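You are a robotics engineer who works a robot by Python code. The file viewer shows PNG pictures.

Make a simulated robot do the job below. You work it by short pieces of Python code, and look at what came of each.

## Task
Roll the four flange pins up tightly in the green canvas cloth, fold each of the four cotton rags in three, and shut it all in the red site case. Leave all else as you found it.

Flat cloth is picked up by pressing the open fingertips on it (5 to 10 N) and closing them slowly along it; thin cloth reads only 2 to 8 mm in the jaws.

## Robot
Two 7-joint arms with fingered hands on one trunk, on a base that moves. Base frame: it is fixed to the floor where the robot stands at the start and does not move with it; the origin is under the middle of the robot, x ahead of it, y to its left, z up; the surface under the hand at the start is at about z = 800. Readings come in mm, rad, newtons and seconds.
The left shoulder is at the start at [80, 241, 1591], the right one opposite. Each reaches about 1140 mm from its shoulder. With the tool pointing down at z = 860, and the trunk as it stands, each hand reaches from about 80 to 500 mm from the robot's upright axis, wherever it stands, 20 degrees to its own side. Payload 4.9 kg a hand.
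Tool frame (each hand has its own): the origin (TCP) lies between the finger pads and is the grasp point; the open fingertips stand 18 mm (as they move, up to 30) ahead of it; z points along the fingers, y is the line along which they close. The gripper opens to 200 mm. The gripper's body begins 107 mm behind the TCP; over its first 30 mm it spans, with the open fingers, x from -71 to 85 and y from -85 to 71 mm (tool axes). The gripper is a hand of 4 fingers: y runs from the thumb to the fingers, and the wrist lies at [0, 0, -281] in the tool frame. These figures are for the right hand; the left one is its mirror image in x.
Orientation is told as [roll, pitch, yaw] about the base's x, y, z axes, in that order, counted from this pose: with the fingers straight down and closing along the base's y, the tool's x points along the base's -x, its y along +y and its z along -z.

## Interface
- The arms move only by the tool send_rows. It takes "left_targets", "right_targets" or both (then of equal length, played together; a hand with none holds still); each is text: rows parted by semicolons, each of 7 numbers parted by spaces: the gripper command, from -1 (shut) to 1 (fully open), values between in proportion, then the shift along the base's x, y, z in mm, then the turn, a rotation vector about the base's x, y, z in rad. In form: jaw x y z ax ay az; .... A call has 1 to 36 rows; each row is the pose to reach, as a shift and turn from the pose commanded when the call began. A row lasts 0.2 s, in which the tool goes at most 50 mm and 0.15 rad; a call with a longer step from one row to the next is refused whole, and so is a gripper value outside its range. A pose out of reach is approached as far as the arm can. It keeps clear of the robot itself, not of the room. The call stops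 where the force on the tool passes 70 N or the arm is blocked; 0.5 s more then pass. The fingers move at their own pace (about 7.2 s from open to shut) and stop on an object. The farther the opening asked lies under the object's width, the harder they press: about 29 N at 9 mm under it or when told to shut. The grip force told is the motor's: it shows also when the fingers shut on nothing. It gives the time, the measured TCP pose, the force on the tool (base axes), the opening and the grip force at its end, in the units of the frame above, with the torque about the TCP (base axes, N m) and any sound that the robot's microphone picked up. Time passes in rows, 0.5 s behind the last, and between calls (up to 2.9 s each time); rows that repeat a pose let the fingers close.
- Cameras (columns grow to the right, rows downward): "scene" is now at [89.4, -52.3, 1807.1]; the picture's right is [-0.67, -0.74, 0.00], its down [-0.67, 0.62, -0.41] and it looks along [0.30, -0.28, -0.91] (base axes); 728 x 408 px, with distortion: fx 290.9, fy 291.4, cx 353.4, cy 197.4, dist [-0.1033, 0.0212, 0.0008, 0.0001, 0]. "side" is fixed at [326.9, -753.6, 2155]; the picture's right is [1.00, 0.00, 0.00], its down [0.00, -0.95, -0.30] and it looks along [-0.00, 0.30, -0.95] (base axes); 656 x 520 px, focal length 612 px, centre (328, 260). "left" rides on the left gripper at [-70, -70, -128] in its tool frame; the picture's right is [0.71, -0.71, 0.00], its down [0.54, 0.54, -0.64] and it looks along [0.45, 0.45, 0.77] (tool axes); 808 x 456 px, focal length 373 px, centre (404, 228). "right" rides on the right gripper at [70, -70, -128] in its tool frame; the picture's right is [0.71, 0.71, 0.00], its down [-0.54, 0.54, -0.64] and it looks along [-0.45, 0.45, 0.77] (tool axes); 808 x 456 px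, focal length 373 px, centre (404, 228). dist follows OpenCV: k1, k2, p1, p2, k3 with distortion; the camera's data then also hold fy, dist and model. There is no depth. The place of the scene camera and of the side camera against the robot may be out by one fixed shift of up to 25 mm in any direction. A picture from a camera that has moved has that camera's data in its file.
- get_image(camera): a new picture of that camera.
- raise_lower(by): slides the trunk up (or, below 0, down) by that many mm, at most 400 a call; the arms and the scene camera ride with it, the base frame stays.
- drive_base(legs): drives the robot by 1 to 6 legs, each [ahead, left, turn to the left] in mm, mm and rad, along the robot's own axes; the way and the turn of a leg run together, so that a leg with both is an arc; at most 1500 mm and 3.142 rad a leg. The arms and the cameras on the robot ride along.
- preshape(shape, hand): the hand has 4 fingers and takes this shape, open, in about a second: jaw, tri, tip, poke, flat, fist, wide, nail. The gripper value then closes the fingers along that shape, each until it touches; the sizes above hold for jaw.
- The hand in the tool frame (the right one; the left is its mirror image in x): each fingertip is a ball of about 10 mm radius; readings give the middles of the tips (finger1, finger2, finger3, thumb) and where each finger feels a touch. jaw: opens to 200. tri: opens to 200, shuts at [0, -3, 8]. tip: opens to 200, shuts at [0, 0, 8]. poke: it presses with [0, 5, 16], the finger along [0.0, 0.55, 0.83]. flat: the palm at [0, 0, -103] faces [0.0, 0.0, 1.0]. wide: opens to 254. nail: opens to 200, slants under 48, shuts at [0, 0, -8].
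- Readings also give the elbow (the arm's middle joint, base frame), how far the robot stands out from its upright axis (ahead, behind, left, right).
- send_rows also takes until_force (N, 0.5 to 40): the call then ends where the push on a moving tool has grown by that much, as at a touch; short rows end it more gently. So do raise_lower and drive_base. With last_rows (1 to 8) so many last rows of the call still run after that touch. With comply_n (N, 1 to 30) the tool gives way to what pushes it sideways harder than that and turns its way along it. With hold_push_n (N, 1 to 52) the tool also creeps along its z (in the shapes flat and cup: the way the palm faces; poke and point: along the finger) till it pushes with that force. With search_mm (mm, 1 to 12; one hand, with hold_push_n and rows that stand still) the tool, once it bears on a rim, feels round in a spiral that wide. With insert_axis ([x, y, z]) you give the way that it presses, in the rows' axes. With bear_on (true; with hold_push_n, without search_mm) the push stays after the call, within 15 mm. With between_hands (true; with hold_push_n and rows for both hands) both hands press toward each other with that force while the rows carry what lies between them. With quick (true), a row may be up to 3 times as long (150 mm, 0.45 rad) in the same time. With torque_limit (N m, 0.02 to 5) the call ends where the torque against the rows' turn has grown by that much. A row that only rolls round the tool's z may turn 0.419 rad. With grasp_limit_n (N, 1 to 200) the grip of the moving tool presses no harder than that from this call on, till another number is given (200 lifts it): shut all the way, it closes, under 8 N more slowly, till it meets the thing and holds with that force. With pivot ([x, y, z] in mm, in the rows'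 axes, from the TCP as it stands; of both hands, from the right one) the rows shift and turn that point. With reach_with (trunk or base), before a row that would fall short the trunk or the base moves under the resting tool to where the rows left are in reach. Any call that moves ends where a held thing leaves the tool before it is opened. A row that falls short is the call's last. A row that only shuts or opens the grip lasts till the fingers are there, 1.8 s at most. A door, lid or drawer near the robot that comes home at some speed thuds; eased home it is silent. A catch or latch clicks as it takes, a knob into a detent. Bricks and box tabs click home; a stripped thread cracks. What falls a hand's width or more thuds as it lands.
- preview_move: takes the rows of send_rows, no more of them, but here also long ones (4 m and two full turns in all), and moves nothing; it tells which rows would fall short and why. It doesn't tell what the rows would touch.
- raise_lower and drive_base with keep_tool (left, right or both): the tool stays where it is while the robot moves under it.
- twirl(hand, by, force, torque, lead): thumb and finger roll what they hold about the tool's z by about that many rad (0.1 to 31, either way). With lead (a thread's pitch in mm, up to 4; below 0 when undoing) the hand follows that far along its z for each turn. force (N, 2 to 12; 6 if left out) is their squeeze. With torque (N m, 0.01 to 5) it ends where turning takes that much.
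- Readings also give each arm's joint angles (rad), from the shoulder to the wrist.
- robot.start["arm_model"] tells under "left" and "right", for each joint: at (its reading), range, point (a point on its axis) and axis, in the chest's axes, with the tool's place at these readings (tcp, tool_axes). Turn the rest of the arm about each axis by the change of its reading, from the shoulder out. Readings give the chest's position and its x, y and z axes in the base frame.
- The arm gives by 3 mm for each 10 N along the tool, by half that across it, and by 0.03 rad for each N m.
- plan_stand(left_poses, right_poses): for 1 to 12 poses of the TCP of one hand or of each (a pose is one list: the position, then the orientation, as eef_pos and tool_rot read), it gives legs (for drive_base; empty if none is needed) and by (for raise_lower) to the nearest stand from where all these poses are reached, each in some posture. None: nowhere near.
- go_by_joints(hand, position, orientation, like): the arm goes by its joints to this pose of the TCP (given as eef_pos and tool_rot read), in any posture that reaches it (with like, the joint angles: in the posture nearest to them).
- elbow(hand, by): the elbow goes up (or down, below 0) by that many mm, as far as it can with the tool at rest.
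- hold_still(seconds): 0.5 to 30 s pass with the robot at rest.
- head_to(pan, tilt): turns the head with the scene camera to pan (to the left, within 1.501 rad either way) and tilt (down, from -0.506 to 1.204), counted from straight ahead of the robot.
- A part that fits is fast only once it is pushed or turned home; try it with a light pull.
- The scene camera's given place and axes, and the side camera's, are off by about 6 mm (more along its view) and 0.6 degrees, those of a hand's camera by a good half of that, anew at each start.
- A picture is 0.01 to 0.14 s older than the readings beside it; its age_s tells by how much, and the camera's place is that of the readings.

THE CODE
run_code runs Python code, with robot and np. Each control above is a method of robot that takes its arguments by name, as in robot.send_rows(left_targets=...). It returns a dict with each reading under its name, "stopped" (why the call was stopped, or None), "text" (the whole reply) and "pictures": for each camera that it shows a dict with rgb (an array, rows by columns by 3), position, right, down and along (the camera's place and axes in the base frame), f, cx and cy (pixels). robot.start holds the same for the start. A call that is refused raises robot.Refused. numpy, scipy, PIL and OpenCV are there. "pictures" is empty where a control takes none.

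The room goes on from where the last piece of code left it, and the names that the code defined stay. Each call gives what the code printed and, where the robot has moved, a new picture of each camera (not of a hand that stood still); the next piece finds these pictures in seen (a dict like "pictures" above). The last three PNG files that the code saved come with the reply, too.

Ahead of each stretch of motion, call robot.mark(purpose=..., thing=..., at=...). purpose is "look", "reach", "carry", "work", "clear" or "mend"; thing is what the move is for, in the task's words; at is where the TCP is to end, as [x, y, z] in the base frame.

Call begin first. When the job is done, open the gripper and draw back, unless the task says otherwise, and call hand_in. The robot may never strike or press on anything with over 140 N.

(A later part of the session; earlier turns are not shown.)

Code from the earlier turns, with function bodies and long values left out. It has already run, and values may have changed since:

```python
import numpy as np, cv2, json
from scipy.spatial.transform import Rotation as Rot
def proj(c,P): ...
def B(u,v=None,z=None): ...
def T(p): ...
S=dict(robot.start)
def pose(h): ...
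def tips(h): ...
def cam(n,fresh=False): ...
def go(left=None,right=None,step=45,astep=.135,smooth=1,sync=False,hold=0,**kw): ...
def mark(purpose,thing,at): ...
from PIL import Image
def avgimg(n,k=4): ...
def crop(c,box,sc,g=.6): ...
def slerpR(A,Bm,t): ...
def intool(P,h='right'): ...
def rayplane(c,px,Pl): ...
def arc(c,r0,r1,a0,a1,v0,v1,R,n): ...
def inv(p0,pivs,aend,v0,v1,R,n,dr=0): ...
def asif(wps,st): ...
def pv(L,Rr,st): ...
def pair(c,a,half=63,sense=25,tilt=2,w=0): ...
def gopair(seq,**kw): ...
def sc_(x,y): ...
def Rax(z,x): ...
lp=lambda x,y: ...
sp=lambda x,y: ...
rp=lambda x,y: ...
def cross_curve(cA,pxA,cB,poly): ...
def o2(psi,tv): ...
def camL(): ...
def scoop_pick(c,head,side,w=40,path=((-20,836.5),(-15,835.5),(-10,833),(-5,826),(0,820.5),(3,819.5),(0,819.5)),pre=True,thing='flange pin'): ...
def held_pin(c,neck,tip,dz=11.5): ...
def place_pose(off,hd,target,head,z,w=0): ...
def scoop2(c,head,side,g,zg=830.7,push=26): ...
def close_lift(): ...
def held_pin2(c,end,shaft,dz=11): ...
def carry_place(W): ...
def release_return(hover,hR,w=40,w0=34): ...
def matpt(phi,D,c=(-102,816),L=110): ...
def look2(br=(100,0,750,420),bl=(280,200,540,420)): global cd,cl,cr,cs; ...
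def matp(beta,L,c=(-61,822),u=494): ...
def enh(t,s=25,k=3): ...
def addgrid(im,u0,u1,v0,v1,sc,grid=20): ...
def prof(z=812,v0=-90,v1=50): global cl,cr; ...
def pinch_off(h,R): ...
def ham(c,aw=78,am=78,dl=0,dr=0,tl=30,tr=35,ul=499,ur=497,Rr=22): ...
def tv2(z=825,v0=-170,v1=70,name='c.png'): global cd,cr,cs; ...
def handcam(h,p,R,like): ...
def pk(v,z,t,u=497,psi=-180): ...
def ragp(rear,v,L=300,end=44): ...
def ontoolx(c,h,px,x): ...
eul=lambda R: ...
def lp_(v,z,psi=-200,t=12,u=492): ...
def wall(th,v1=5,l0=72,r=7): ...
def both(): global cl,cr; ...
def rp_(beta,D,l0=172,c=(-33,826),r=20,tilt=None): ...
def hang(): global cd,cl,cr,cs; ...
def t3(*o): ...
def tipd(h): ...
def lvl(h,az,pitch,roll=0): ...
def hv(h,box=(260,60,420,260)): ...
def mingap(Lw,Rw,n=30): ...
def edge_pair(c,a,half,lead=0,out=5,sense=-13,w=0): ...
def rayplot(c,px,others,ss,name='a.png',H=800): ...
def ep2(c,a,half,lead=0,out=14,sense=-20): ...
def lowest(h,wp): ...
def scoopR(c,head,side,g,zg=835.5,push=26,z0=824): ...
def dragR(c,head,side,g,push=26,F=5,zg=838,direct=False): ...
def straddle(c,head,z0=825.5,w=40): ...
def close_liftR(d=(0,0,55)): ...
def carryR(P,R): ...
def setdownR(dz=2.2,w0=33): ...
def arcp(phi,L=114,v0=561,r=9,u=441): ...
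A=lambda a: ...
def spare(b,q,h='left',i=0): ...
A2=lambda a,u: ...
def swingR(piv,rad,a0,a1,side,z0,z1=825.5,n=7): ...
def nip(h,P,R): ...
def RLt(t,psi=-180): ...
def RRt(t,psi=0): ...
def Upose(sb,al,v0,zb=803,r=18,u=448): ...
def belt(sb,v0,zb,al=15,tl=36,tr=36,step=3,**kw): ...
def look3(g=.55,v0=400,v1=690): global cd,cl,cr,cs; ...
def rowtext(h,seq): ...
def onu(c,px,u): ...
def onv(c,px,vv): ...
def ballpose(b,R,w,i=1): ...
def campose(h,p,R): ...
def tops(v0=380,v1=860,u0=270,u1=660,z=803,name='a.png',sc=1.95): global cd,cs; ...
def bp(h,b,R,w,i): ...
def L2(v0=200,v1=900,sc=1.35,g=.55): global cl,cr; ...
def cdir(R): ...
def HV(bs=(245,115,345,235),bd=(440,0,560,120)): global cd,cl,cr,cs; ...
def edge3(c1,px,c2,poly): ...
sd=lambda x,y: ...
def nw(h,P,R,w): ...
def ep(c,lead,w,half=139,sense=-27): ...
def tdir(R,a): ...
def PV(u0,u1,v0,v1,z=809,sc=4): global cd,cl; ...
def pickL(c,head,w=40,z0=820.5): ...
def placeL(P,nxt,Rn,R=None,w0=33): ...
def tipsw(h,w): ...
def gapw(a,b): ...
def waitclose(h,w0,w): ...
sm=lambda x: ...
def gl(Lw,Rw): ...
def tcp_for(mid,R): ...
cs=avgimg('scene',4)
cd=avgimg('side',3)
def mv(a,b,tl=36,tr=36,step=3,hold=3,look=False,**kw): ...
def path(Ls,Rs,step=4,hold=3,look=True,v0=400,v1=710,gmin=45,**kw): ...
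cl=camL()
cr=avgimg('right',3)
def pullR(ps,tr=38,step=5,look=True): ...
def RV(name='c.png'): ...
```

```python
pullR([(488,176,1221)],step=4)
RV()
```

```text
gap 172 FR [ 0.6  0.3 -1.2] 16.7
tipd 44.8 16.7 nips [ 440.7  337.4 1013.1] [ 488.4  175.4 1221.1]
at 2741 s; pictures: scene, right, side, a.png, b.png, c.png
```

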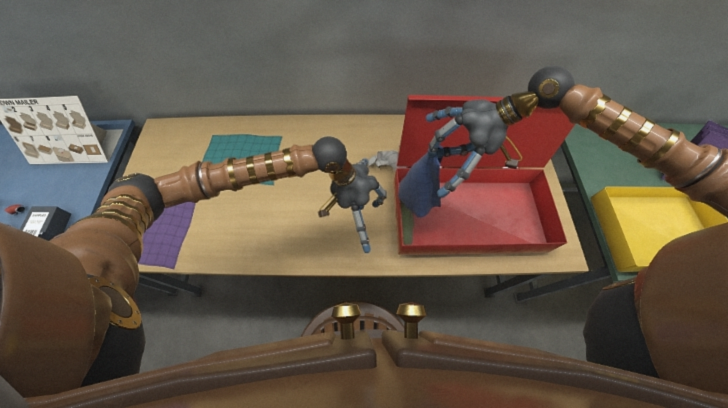

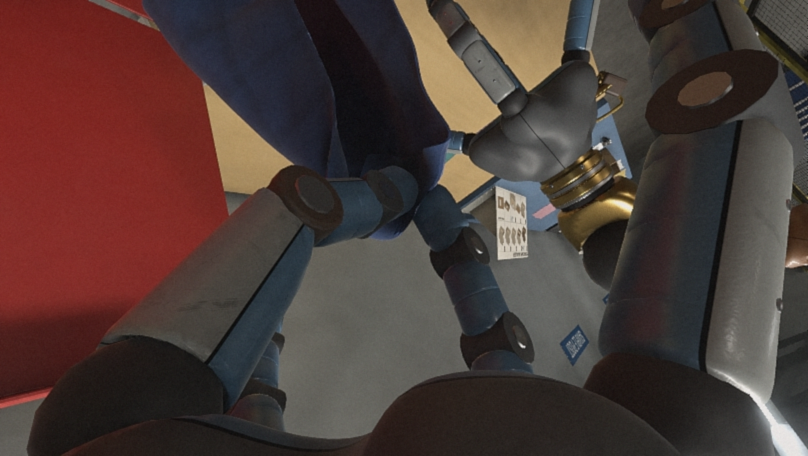

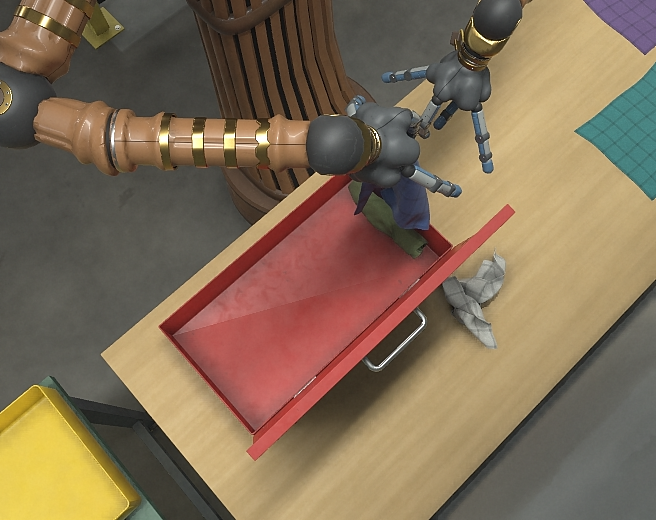

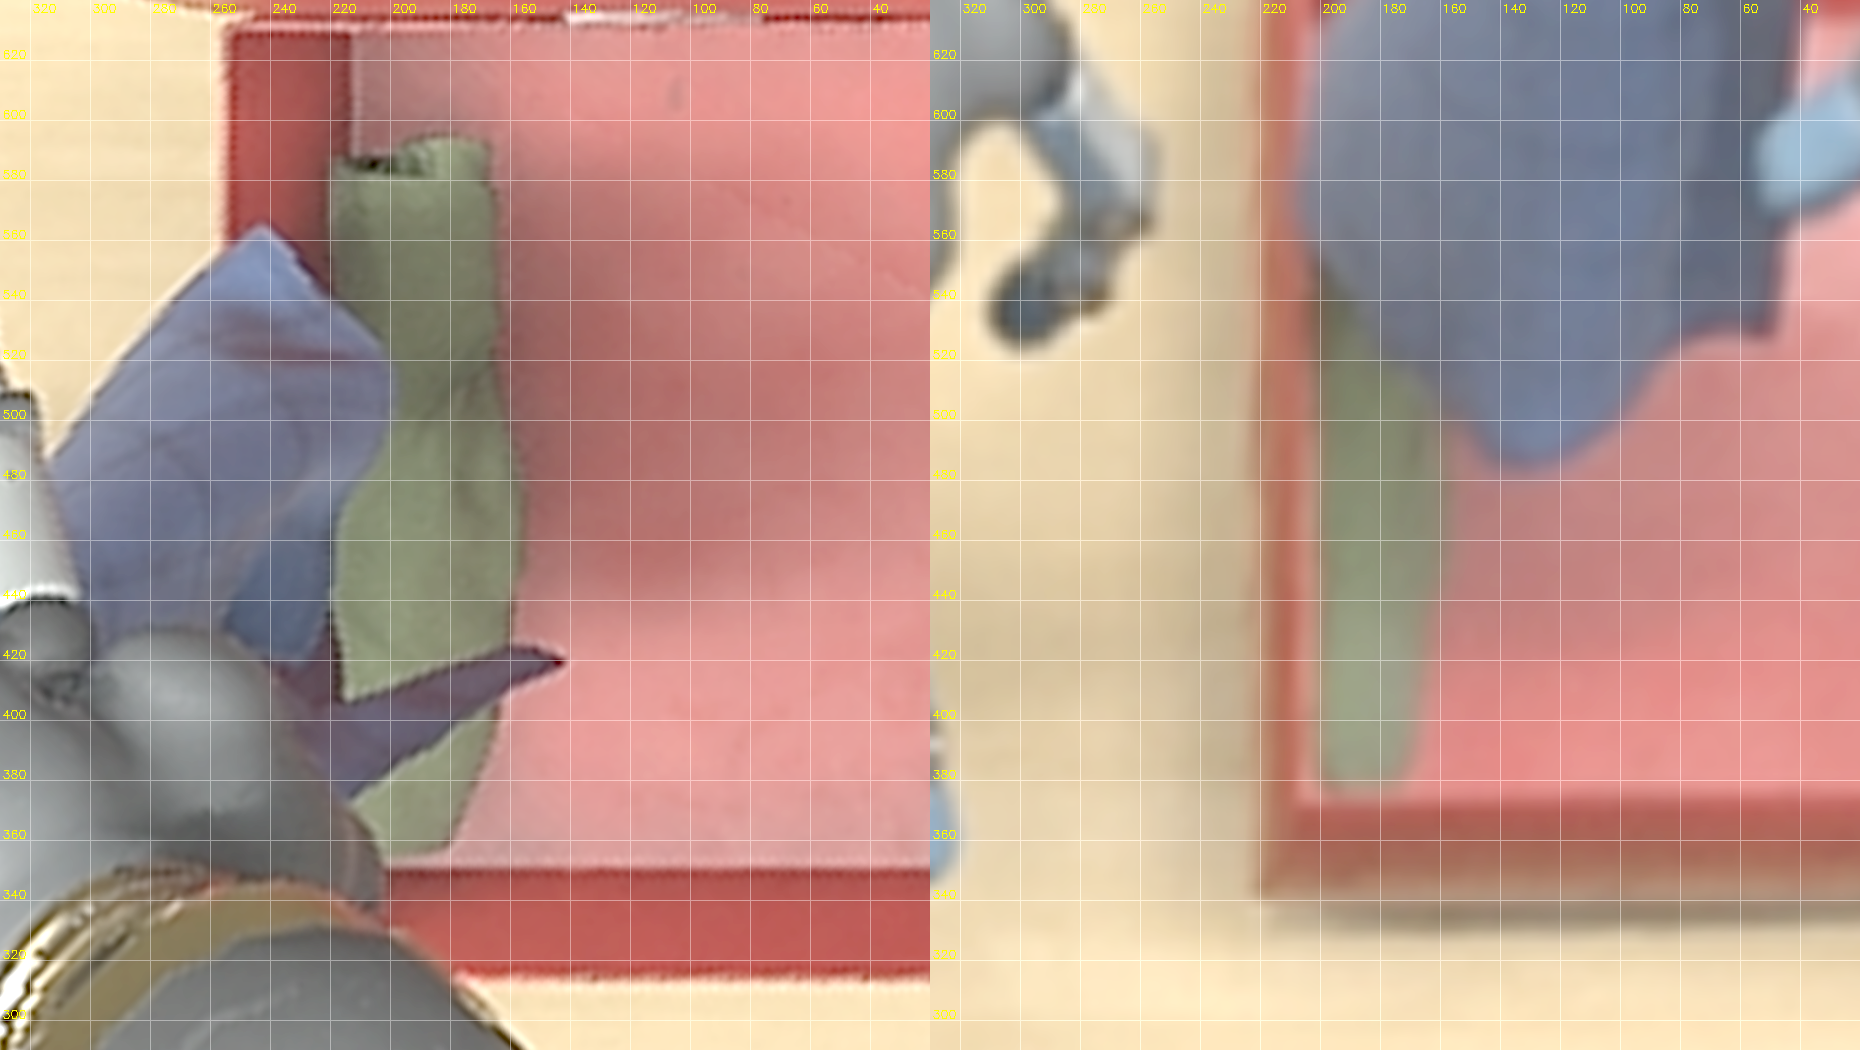

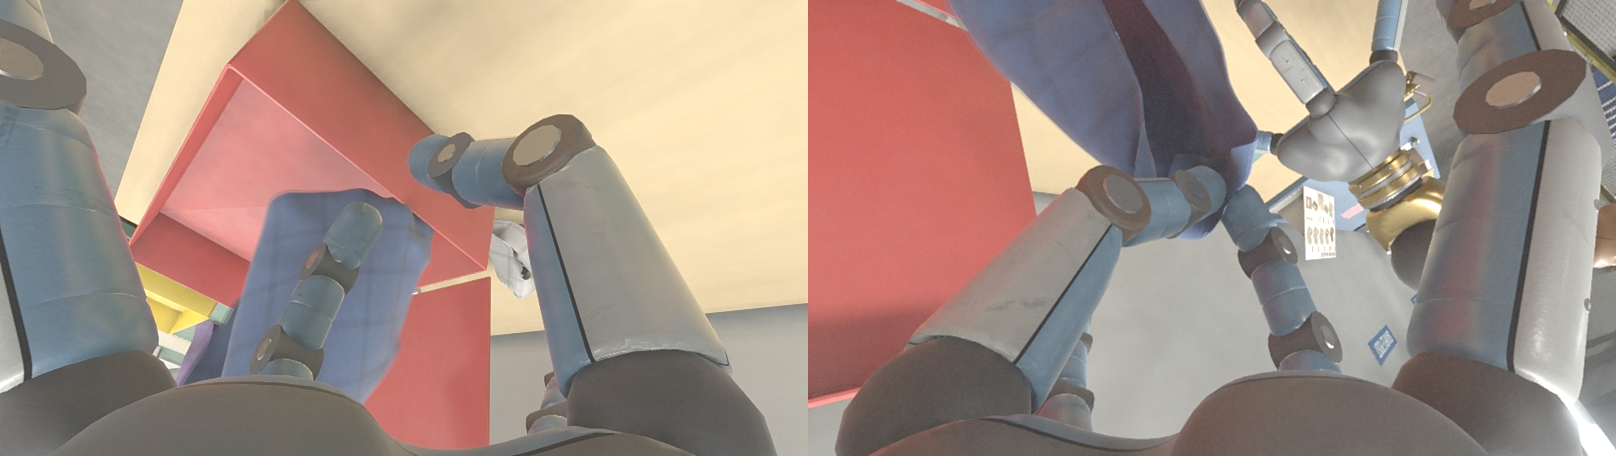

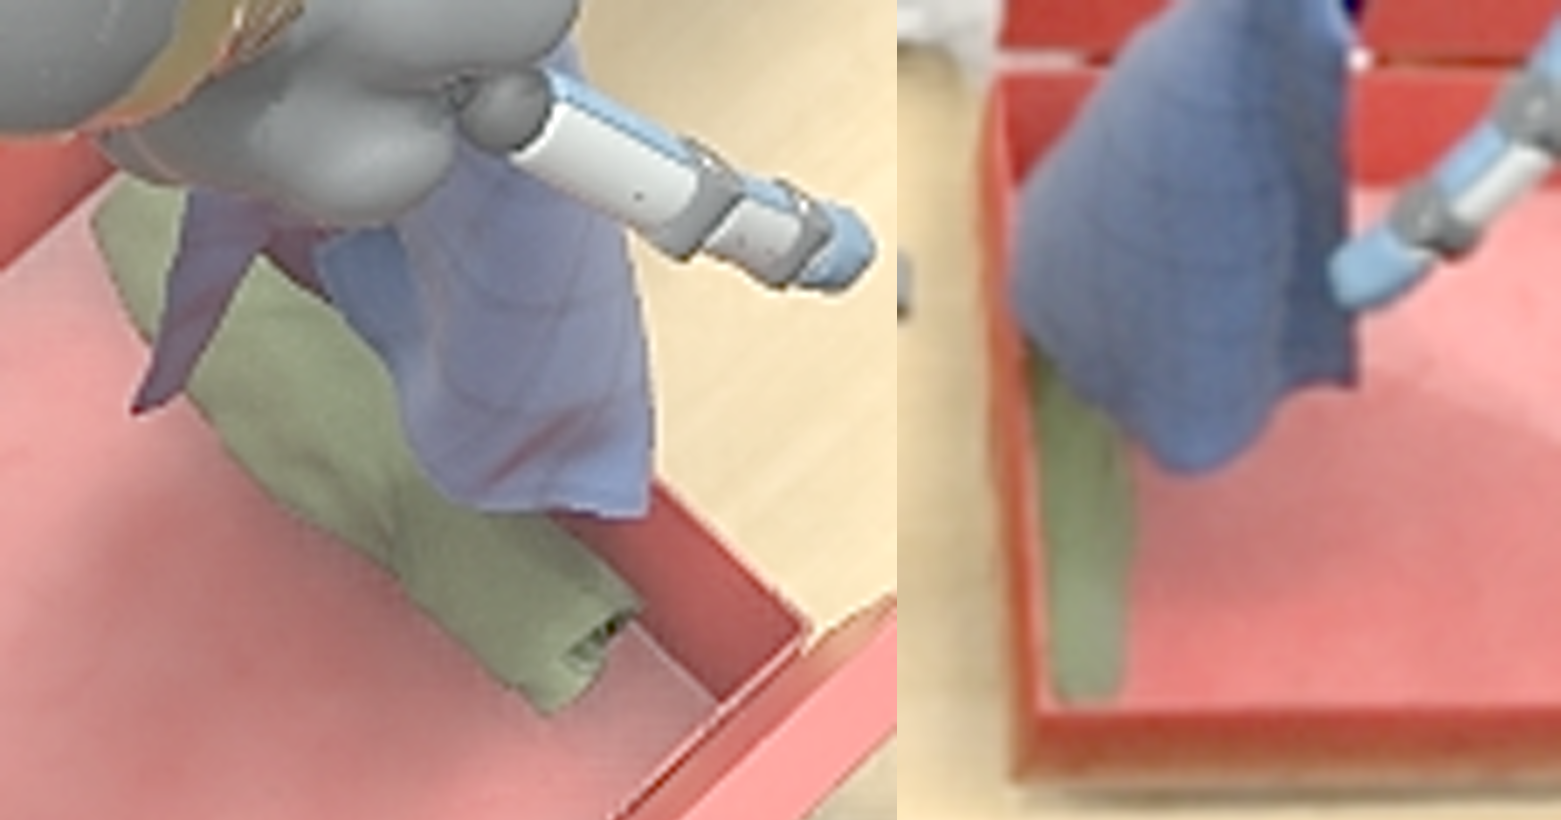

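```python
def ang(R1,R2): return np.degrees(Rot.from_matrix(R1.T@R2).magnitude()).round()
RR=lvl('right',25,25);RL=lvl('left',20,6)
print(ang(pose('right')[1],RR),ang(pose('left')[1],RL),cdir(RR),cdir(RL),tdir(RR,[100,0,0]).round(),tdir(RL,[100,0,0]).round())
Rw=[(np.array([480,185,1300.]),slerpR(pose('right')[1],RR,.2),0),(np.array([440,340,1320.]),RR,0)]
Lw=[(np.array([435,440,1050.]),slerpR(pose('left')[1],RL,.45),32),(np.array([420,570,1090.]),RL,32)]
print(min(mingap(Lw,Rw)))
go(left=Lw,right=Rw,sync=True,preview=True)
print(S['left_joints'] if 'left_joints' in S else [k for k in S])
```

```text
110.0 118.0 [ 91. -42.   0.] [94. 34.  0.] [18. 38. 91.] [ -4.  10. -99.]
(175, 269)
every row is in reach
left fingertips at the last pose, as now bent (base frame): [[702.0, 82.0, 1236.0], [719.0, 67.0, 1089.0], [716.0, 109.0, 946.0], [679.0, 88.0, 1089.0]]
right fingertips at the last pose, as now bent (base frame): [[601.0, -71.0, 1421.0], [562.0, -95.0, 1322.0], [509.0, -101.0, 1213.0], [554.0, -81.0, 1317.0]]
['stopped', 'text', 'time', 'left_eef_pos', 'left_tool_rot', 'left_force', 'left_wrist_torque', 'left_width', 'left_grasp_force', 'left_shape', 'left_fingertips', 'left_joint angles', 'left_elbow', 'right_eef_pos', 'right_tool_rot', 'right_force', 'right_wrist_torque', 'right_width', 'right_grasp_force', 'right_shape', 'right_fingertips', 'right_joint angles', 'right_elbow', 'trunk travel left (down, up)', 'robot x, y, heading', 'stands out', 'chest position', 'chest axes', 'head pan, tilt', 'pictures', 'arm_model', "left joints allow a turn about the tool's z of", "right joints allow a turn about the tool's z of", 'left_touch', 'stopped in row 8 (left hand)', 'left_mean force', 'right_mean force', 'stopped in row 5 (left hand)', 'right_touch', 'stopped in row 5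 (right hand)', 'stopped in row 6 (right hand)', 'stopped in row 3 (left hand)', 'left hand out of reach, approached as far as the arm can', 'stopped in row 6 (left hand)', 'stopped in row 4 (left hand)', 'stopped in row 10 (right hand)', 'stopped in row 3 (right hand)', 'stopped in row 13 (left hand)', 'stopped in row 13 (right hand)', 'stopped in row 2 (left hand)', 'right hand out of reach, approached as far as the arm can', 'stopped in row 7 (right hand)']
at 2741 s; pictures: scene, side
```

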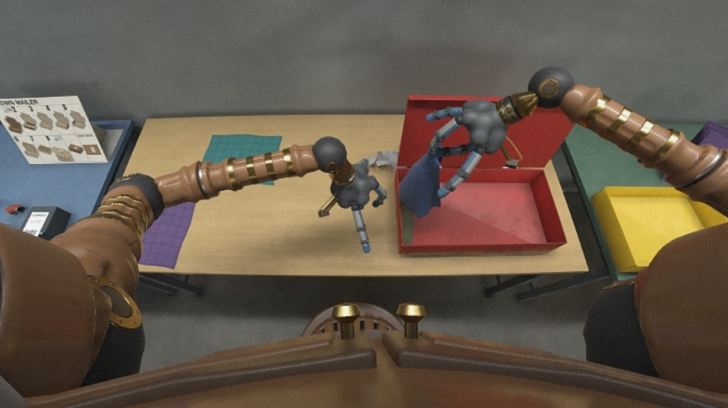

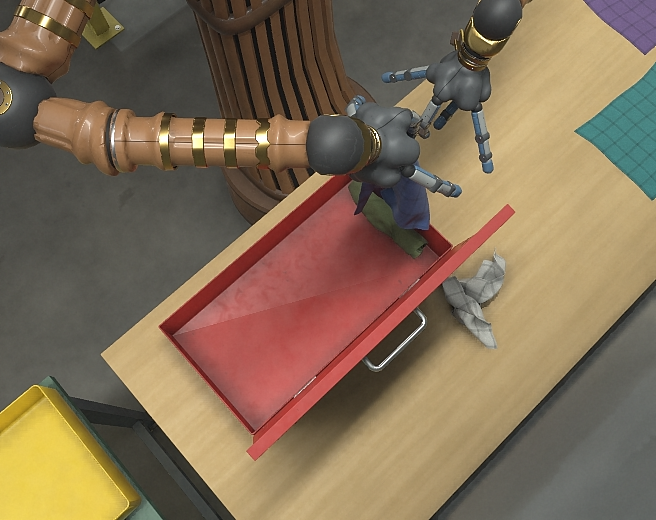

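```python
mark('carry','blue cotton rag',(440,340,1320))
r=go(left=Lw,right=Rw,sync=True,step=30,astep=.11,hold=4,quiet=True)
print(T(pose('left')[0]),T(pose('right')[0]))
a=proj(cam('scene',True),B(np.array([440,340,1150.]))[None])[0];b=proj(cam('side',True),B(np.array([440,340,1150.]))[None])[0];print(a,b)
HV(bs=(int(a[0])-50,int(a[1])-65,int(a[0])+50,int(a[1])+55),bd=(int(b[0])-70,int(b[1])-70,int(b[0])+70,int(b[1])+70))
```

```text
[ 419.8  570.  1089.8] [ 440.4  340.3 1319.7]
[369.1 182.4] [443.3  90.9]
scale 7.0 6.0 tipd 50.0 17.5
at 2750 s; pictures: scene, right, left, side, a.png, b.png
```

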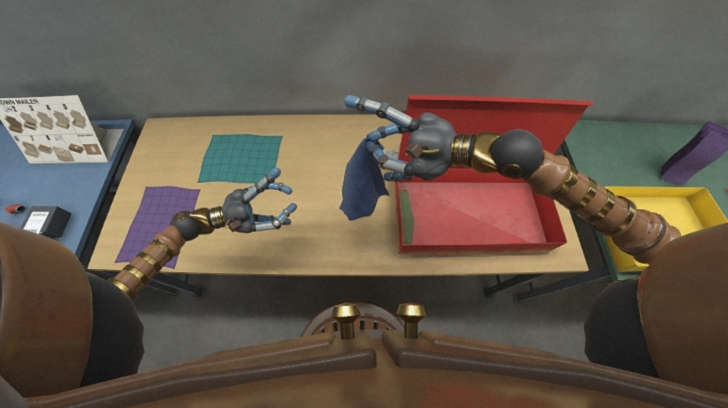

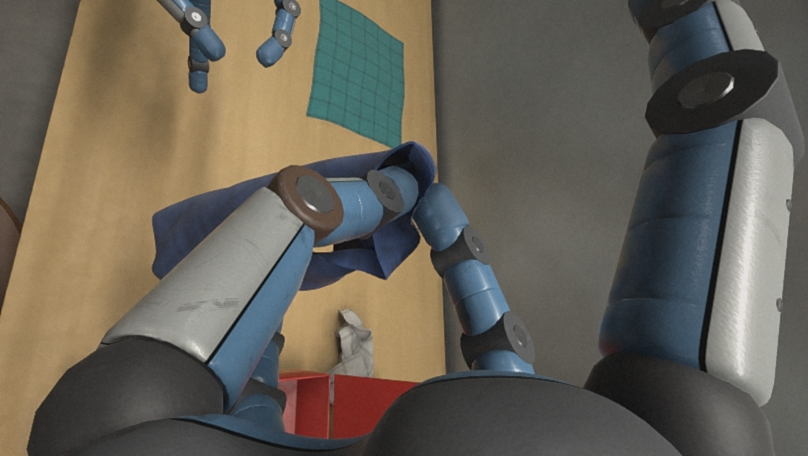

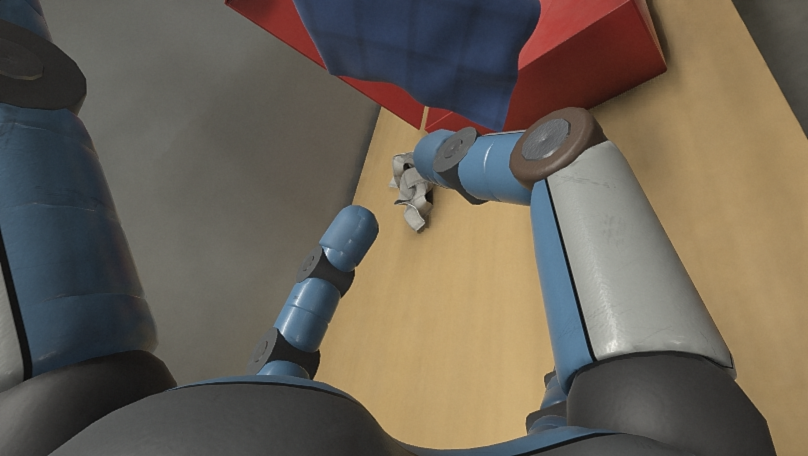

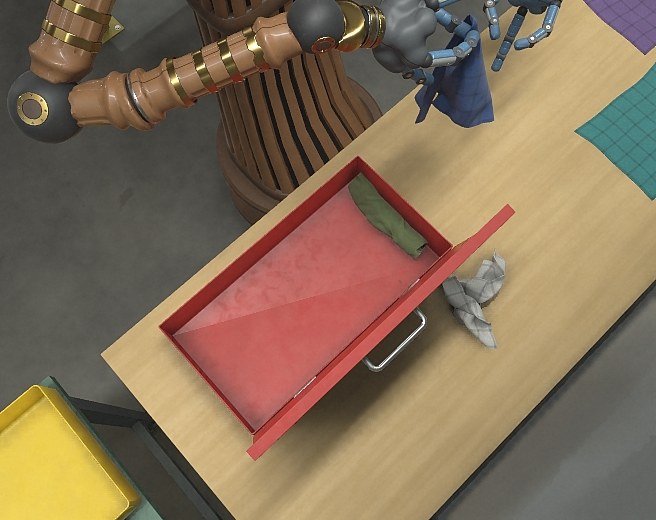

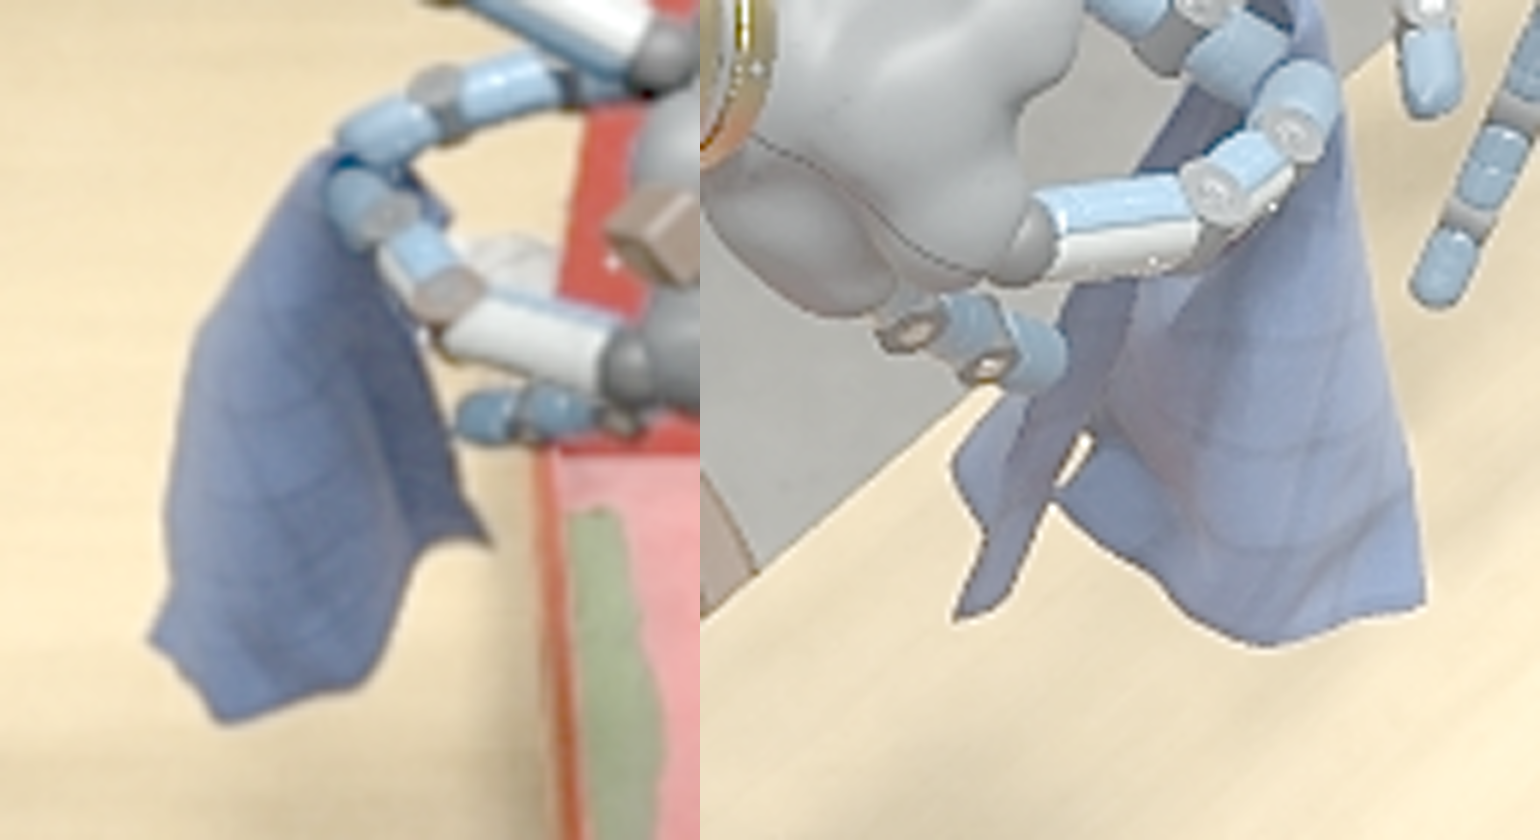

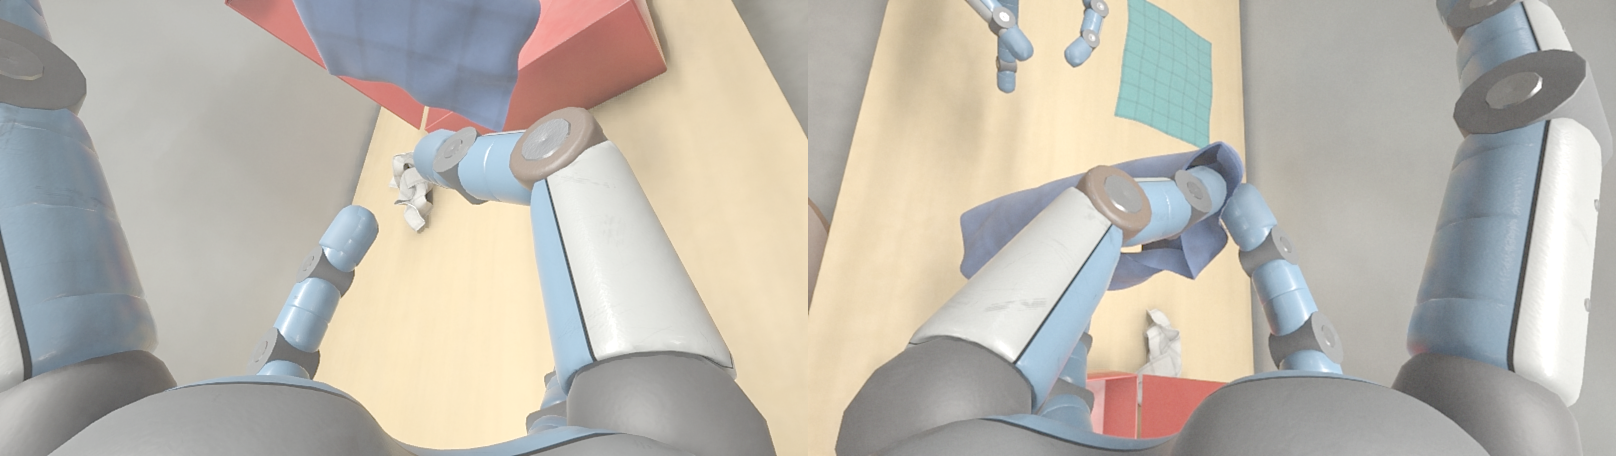

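```python
N=T(pose('right')[0])+pinch_off('right',pose('right')[1]);print(N.round())
P1=t3((cs,(389.3-.5,195.3-.5)),(cd,(415.5-.5,123.7-.5)));print(np.linalg.norm(P1-N))
for q in [(340,208.1),(351.6,220.6)]:
    P=t3((cs,q),(cl,(500,131)));print(np.linalg.norm(P-N))
    P=t3((cs,q),(cd,(494,120)));print(np.linalg.norm(P-N))
P=t3((cd,(494,120)),(cl,(500,131)));print(np.linalg.norm(P-N))
P=t3((cd,(494,120)),(cl,(330,73)));print(np.linalg.norm(P-N))
P=t3((cs,(340,208)),(cl,(330,73)));print(np.linalg.norm(P-N))
rayplot(cd,(432,103),[(cs,(319,117,419,237)),(cr,(130,110,470,330))],list(range(1050,1400,50)),H=700)
Image.fromarray(crop(cr,(130,110,470,330),4,.4)).save('b.png')
```

```text
[ 446.  347. 1320.]
[ 433.  281. 1092.] [0.0, 0.0]
237.6832025809791
[435. 423. 991.] [2.5, 2.5]
338.12773470121334
[484. 454. 950.] [37.5, 37.5]
386.38622578237477
[429. 391. 959.] [19.8, 19.8]
363.3389615999372
[464. 433. 949.] [65.8, 65.8]
380.7626605163296
[473. 442. 992.] [45.1, 45.1]
342.0101855423752
[ 534.  390. 1103.] [4.9, 4.9]
237.4841716124
[ 429.  443. 1105.] [47.2, 47.2]
235.71848463048275
{1050: [486.0, 230.0, 1283.0], 1100: [473.0, 254.0, 1241.0], 1150: [459.0, 278.0, 1199.0], 1200: [446.0, 301.0, 1157.0], 1250: [432.0, 325.0, 1115.0], 1300: [419.0, 349.0, 1073.0], 1350: [405.0, 373.0, 1032.0]}
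at 2750 s; pictures: a.png, b.png
```

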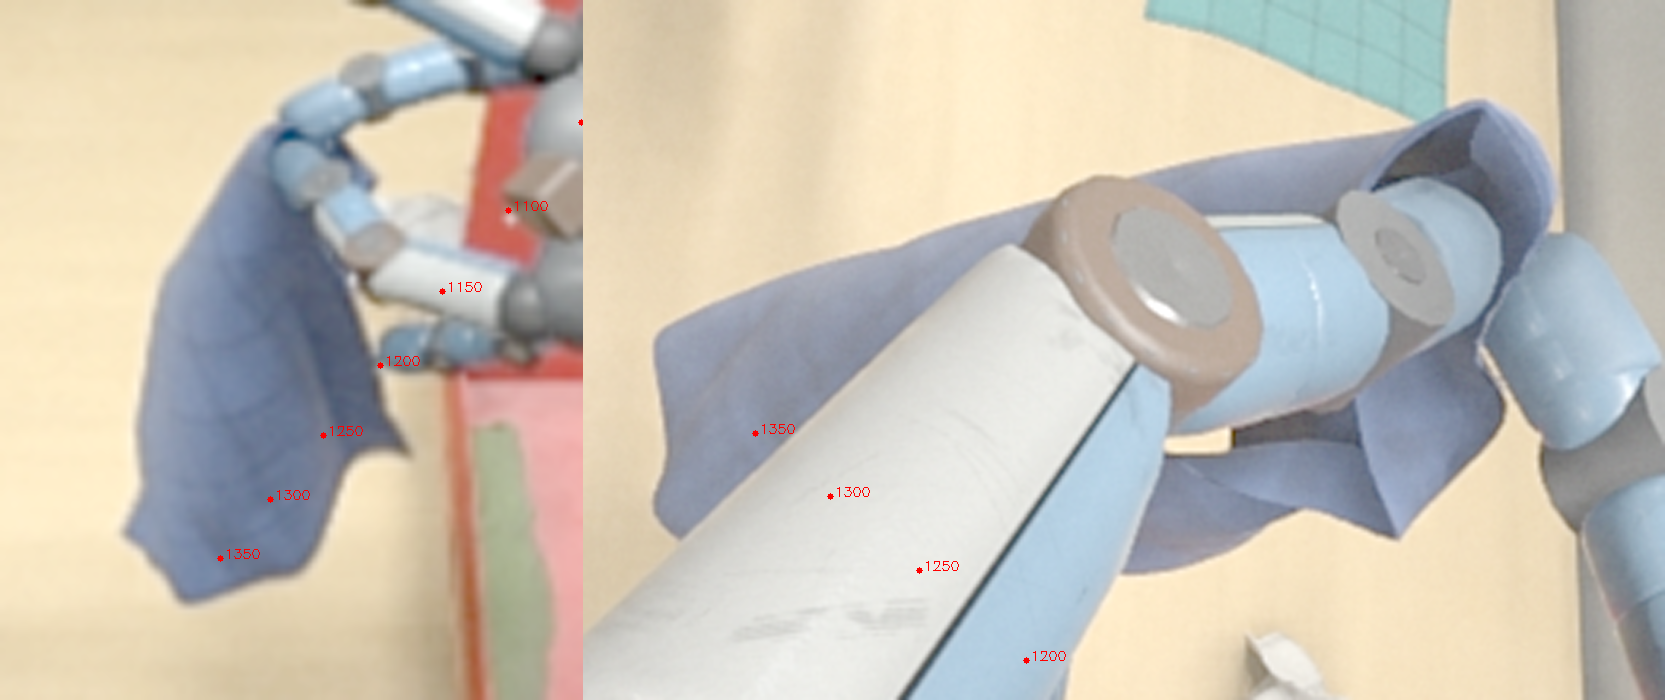

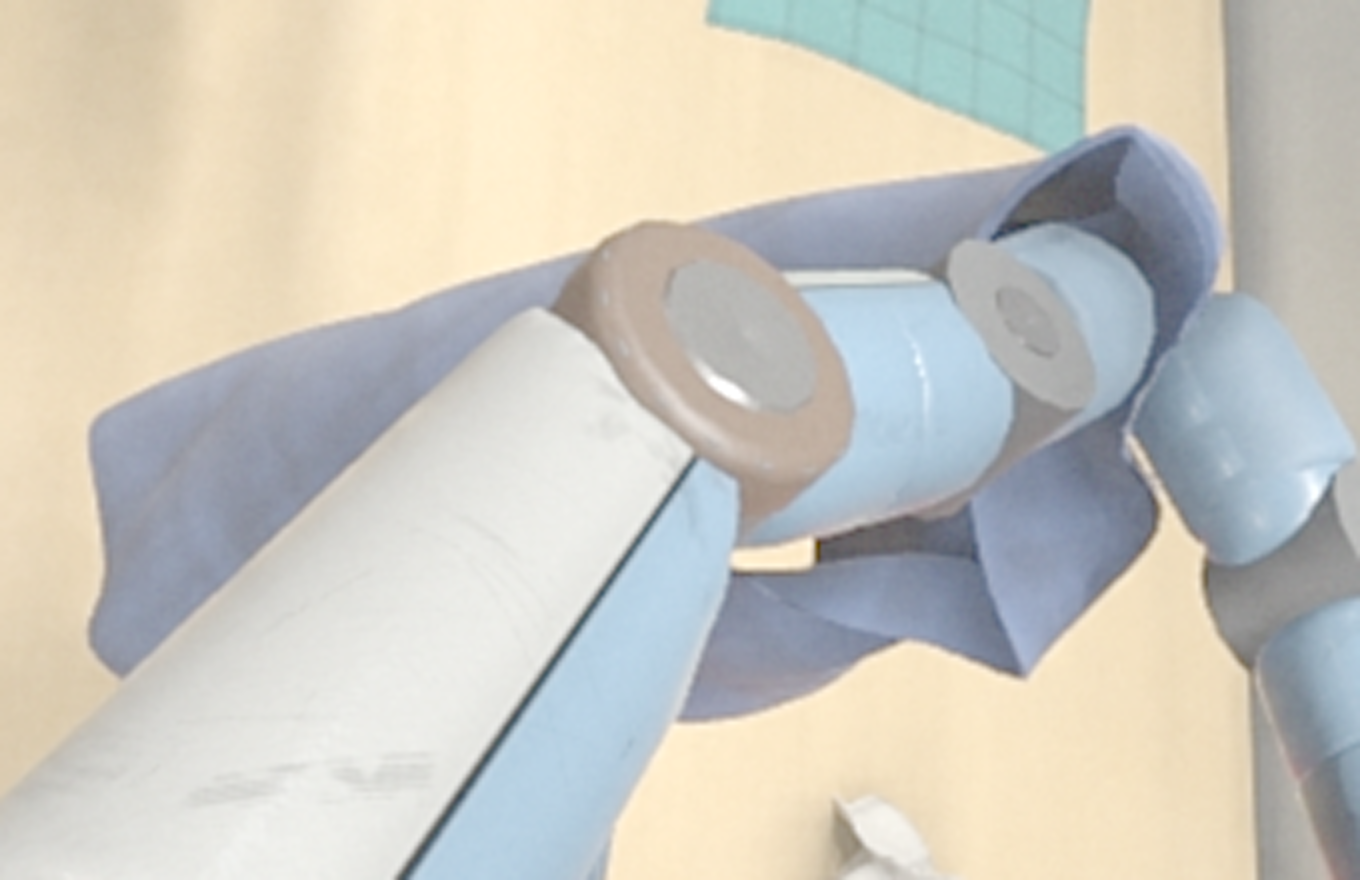

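```python
def showpts(pts,views,H=760,name='a.png',g=.42):
    ims=[]
    for c2,box in views:
        k=H/(box[3]-box[1]);im=crop(c2,box,k,g)[:H].copy()
        for i,p_ in enumerate(pts):
            a=proj(c2,B(np.array(p_,float))[None])[0];q=(int((a[0]-box[0]+.5)*k),int((a[1]-box[1]+.5)*k))
            cv2.circle(im,q,4,(255,0,0),-1);cv2.putText(im,str(i),(q[0]+5,q[1]),0,.7,(255,0,0),2)
        ims.append(np.pad(im,((0,H-im.shape[0]),(0,0),(0,0))))
    Image.fromarray(np.hstack(ims)).save(name)
P2=t3((cs,(351.1,220.1)),(cd,(431.7,102.8)))
pts=[N,P1,(435,423,991),(534,390,1103),P2]
showpts(pts,[(cs,(319,117,419,237)),(cd,(393,10,513,150))])
showpts(pts,[(cl,(270,0,570,160))],H=640,name='b.png')
showpts(pts,[(cr,(130,110,470,330))],name='c.png')
```

```text
[ 394.  389. 1000.] [1.2, 1.2]
at 2750 s; pictures: a.png, b.png, c.png
```

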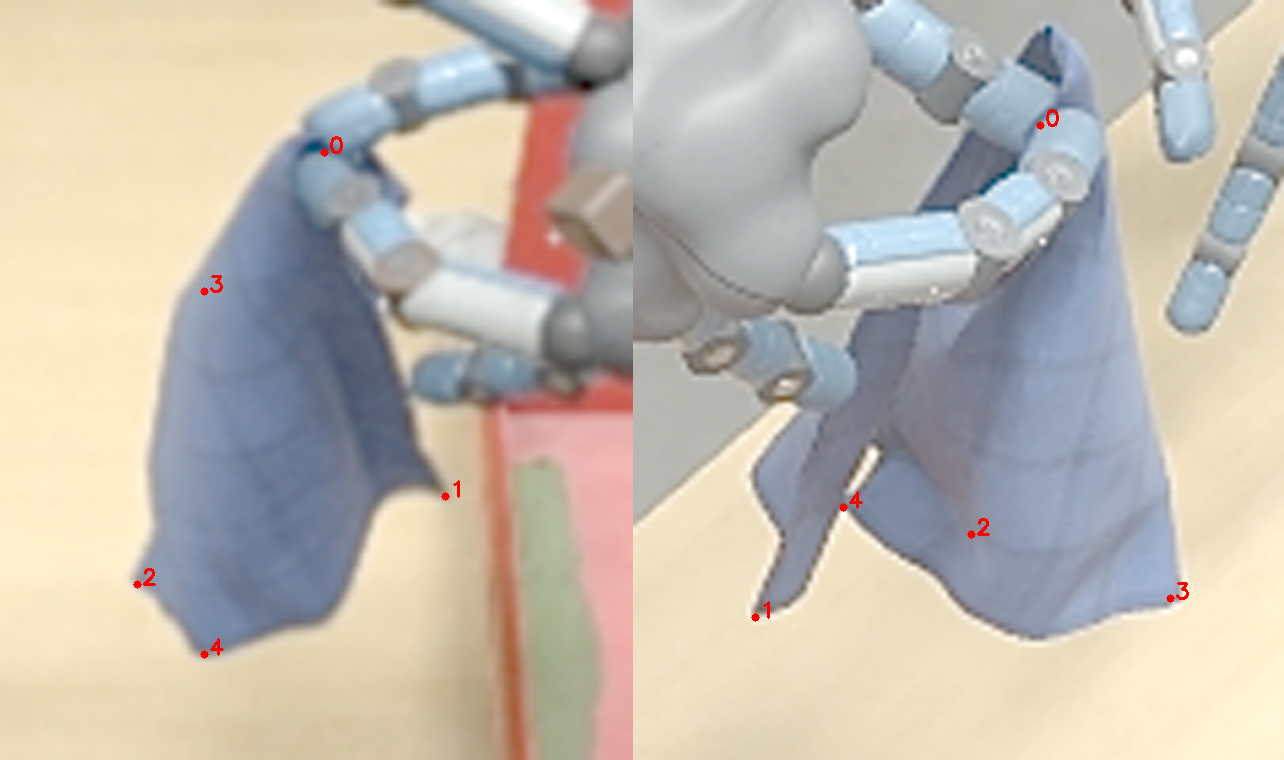

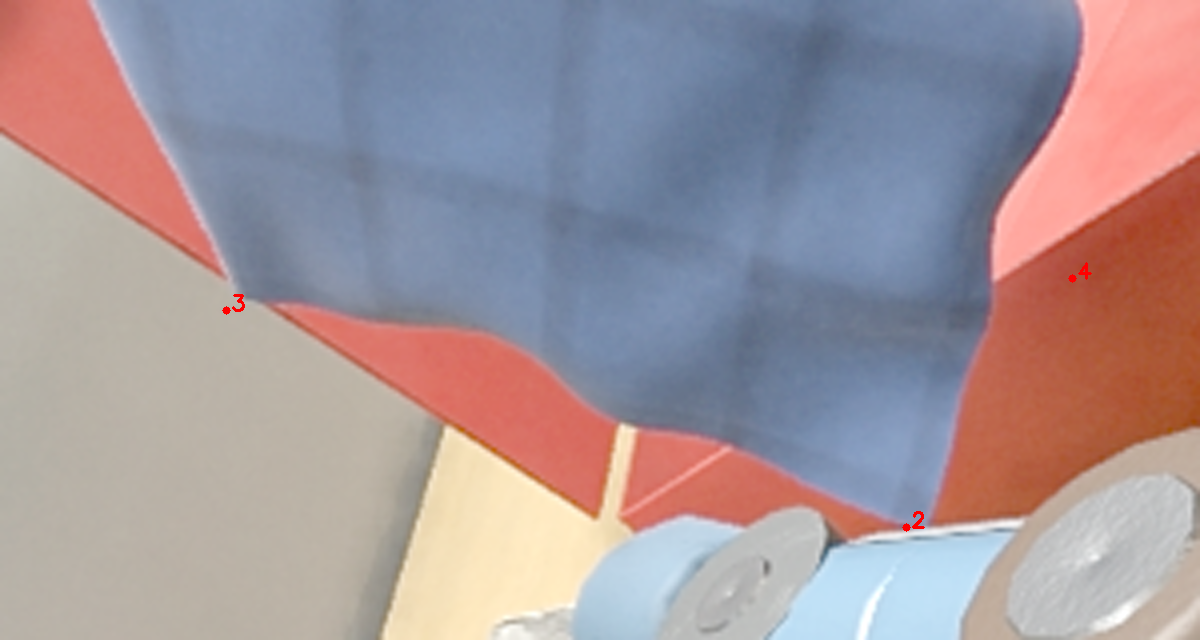

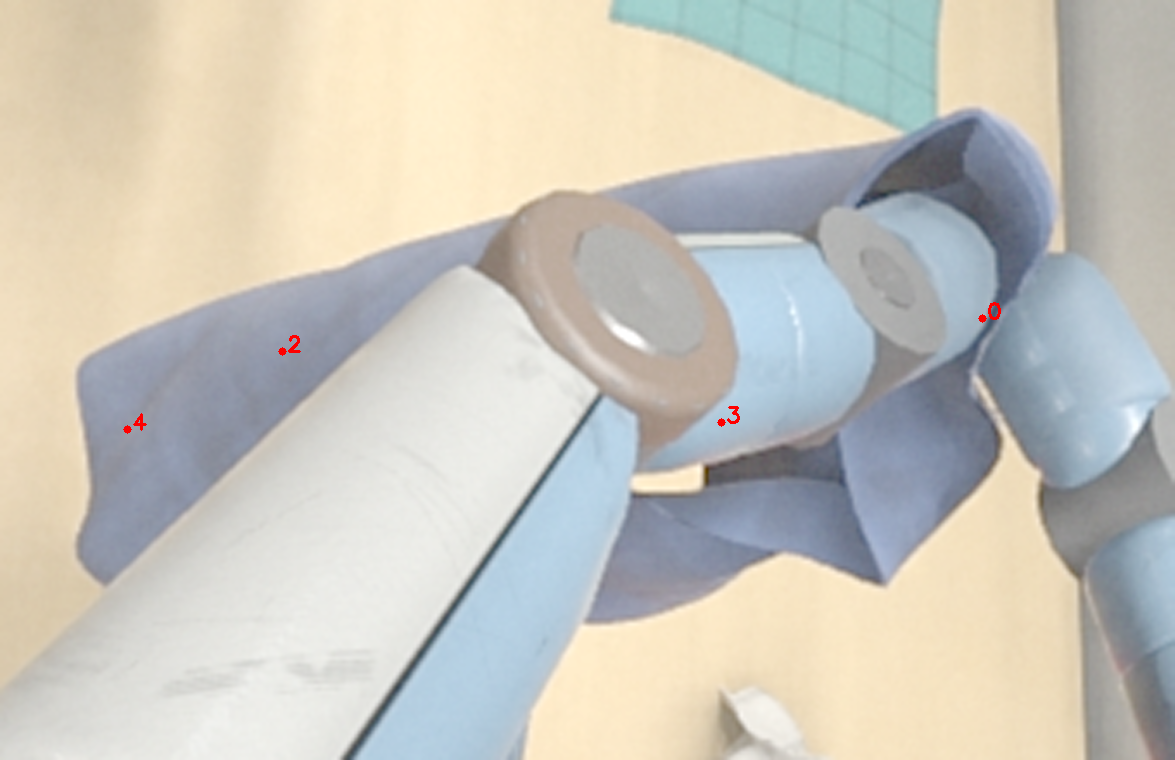

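```python
def Rzy(z,y):
    z=np.array(z,float);z/=np.linalg.norm(z);y=np.array(y,float);y-=z*(y@z);y/=np.linalg.norm(y)
    return Rax(z,np.cross(y,z))
RG=Rzy((.25,-.96,.05),(.44,-.68,-.59))
print(cdir(RG),tdir(RG,[0,0,100]).round(),ang(pose('left')[1],RG))
C=np.array([435,423,991.]);G=C+np.array([-.09,-.68,.72])*22
pre=nw('left',G+np.array([-10,75,-8]),RG,40)
print(G,gapw(pre,(T(pose('right')[0]),pose('right')[1],0)))
go(left=[pre,nw('left',G,RG,40)],preview=True)
print(T(np.array(S['left_elbow'])))
```

```text
[ 38.   5. -93.] [ 25. -97.   5.] 69.0
[ 433.   408.  1006.8] 266
every row is in reach
left fingertips at the last pose, as now bent (base frame): [[721.0, -88.0, 1060.0], [601.0, -42.0, 983.0], [489.0, 51.0, 951.0], [586.0, -30.0, 1031.0]]
[ -37.2  937.6 1298. ]
at 2750 s; pictures: scene, side
```

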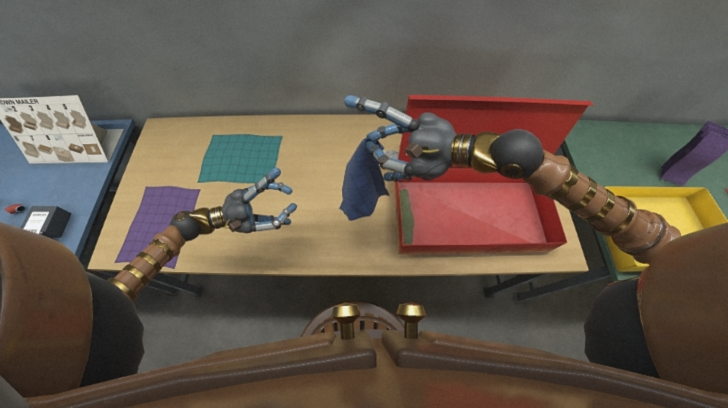

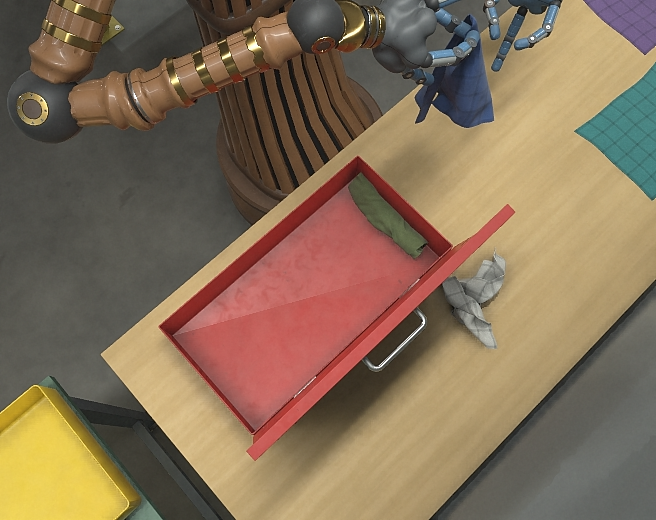

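```python
cl0=cl
mark('reach','blue cotton rag',G)
r=go(left=[pre],step=30,astep=.12,hold=1,quiet=True)
cl=camL();cs=avgimg('scene',4);cd=avgimg('side',4)
showpts([C,G,tips('left')[1],tips('left')[3]],[(cl,(200,0,620,330)),(cs,(300,150,400,250))])
```

```text
at 2752 s; pictures: scene, left, side, a.png
```

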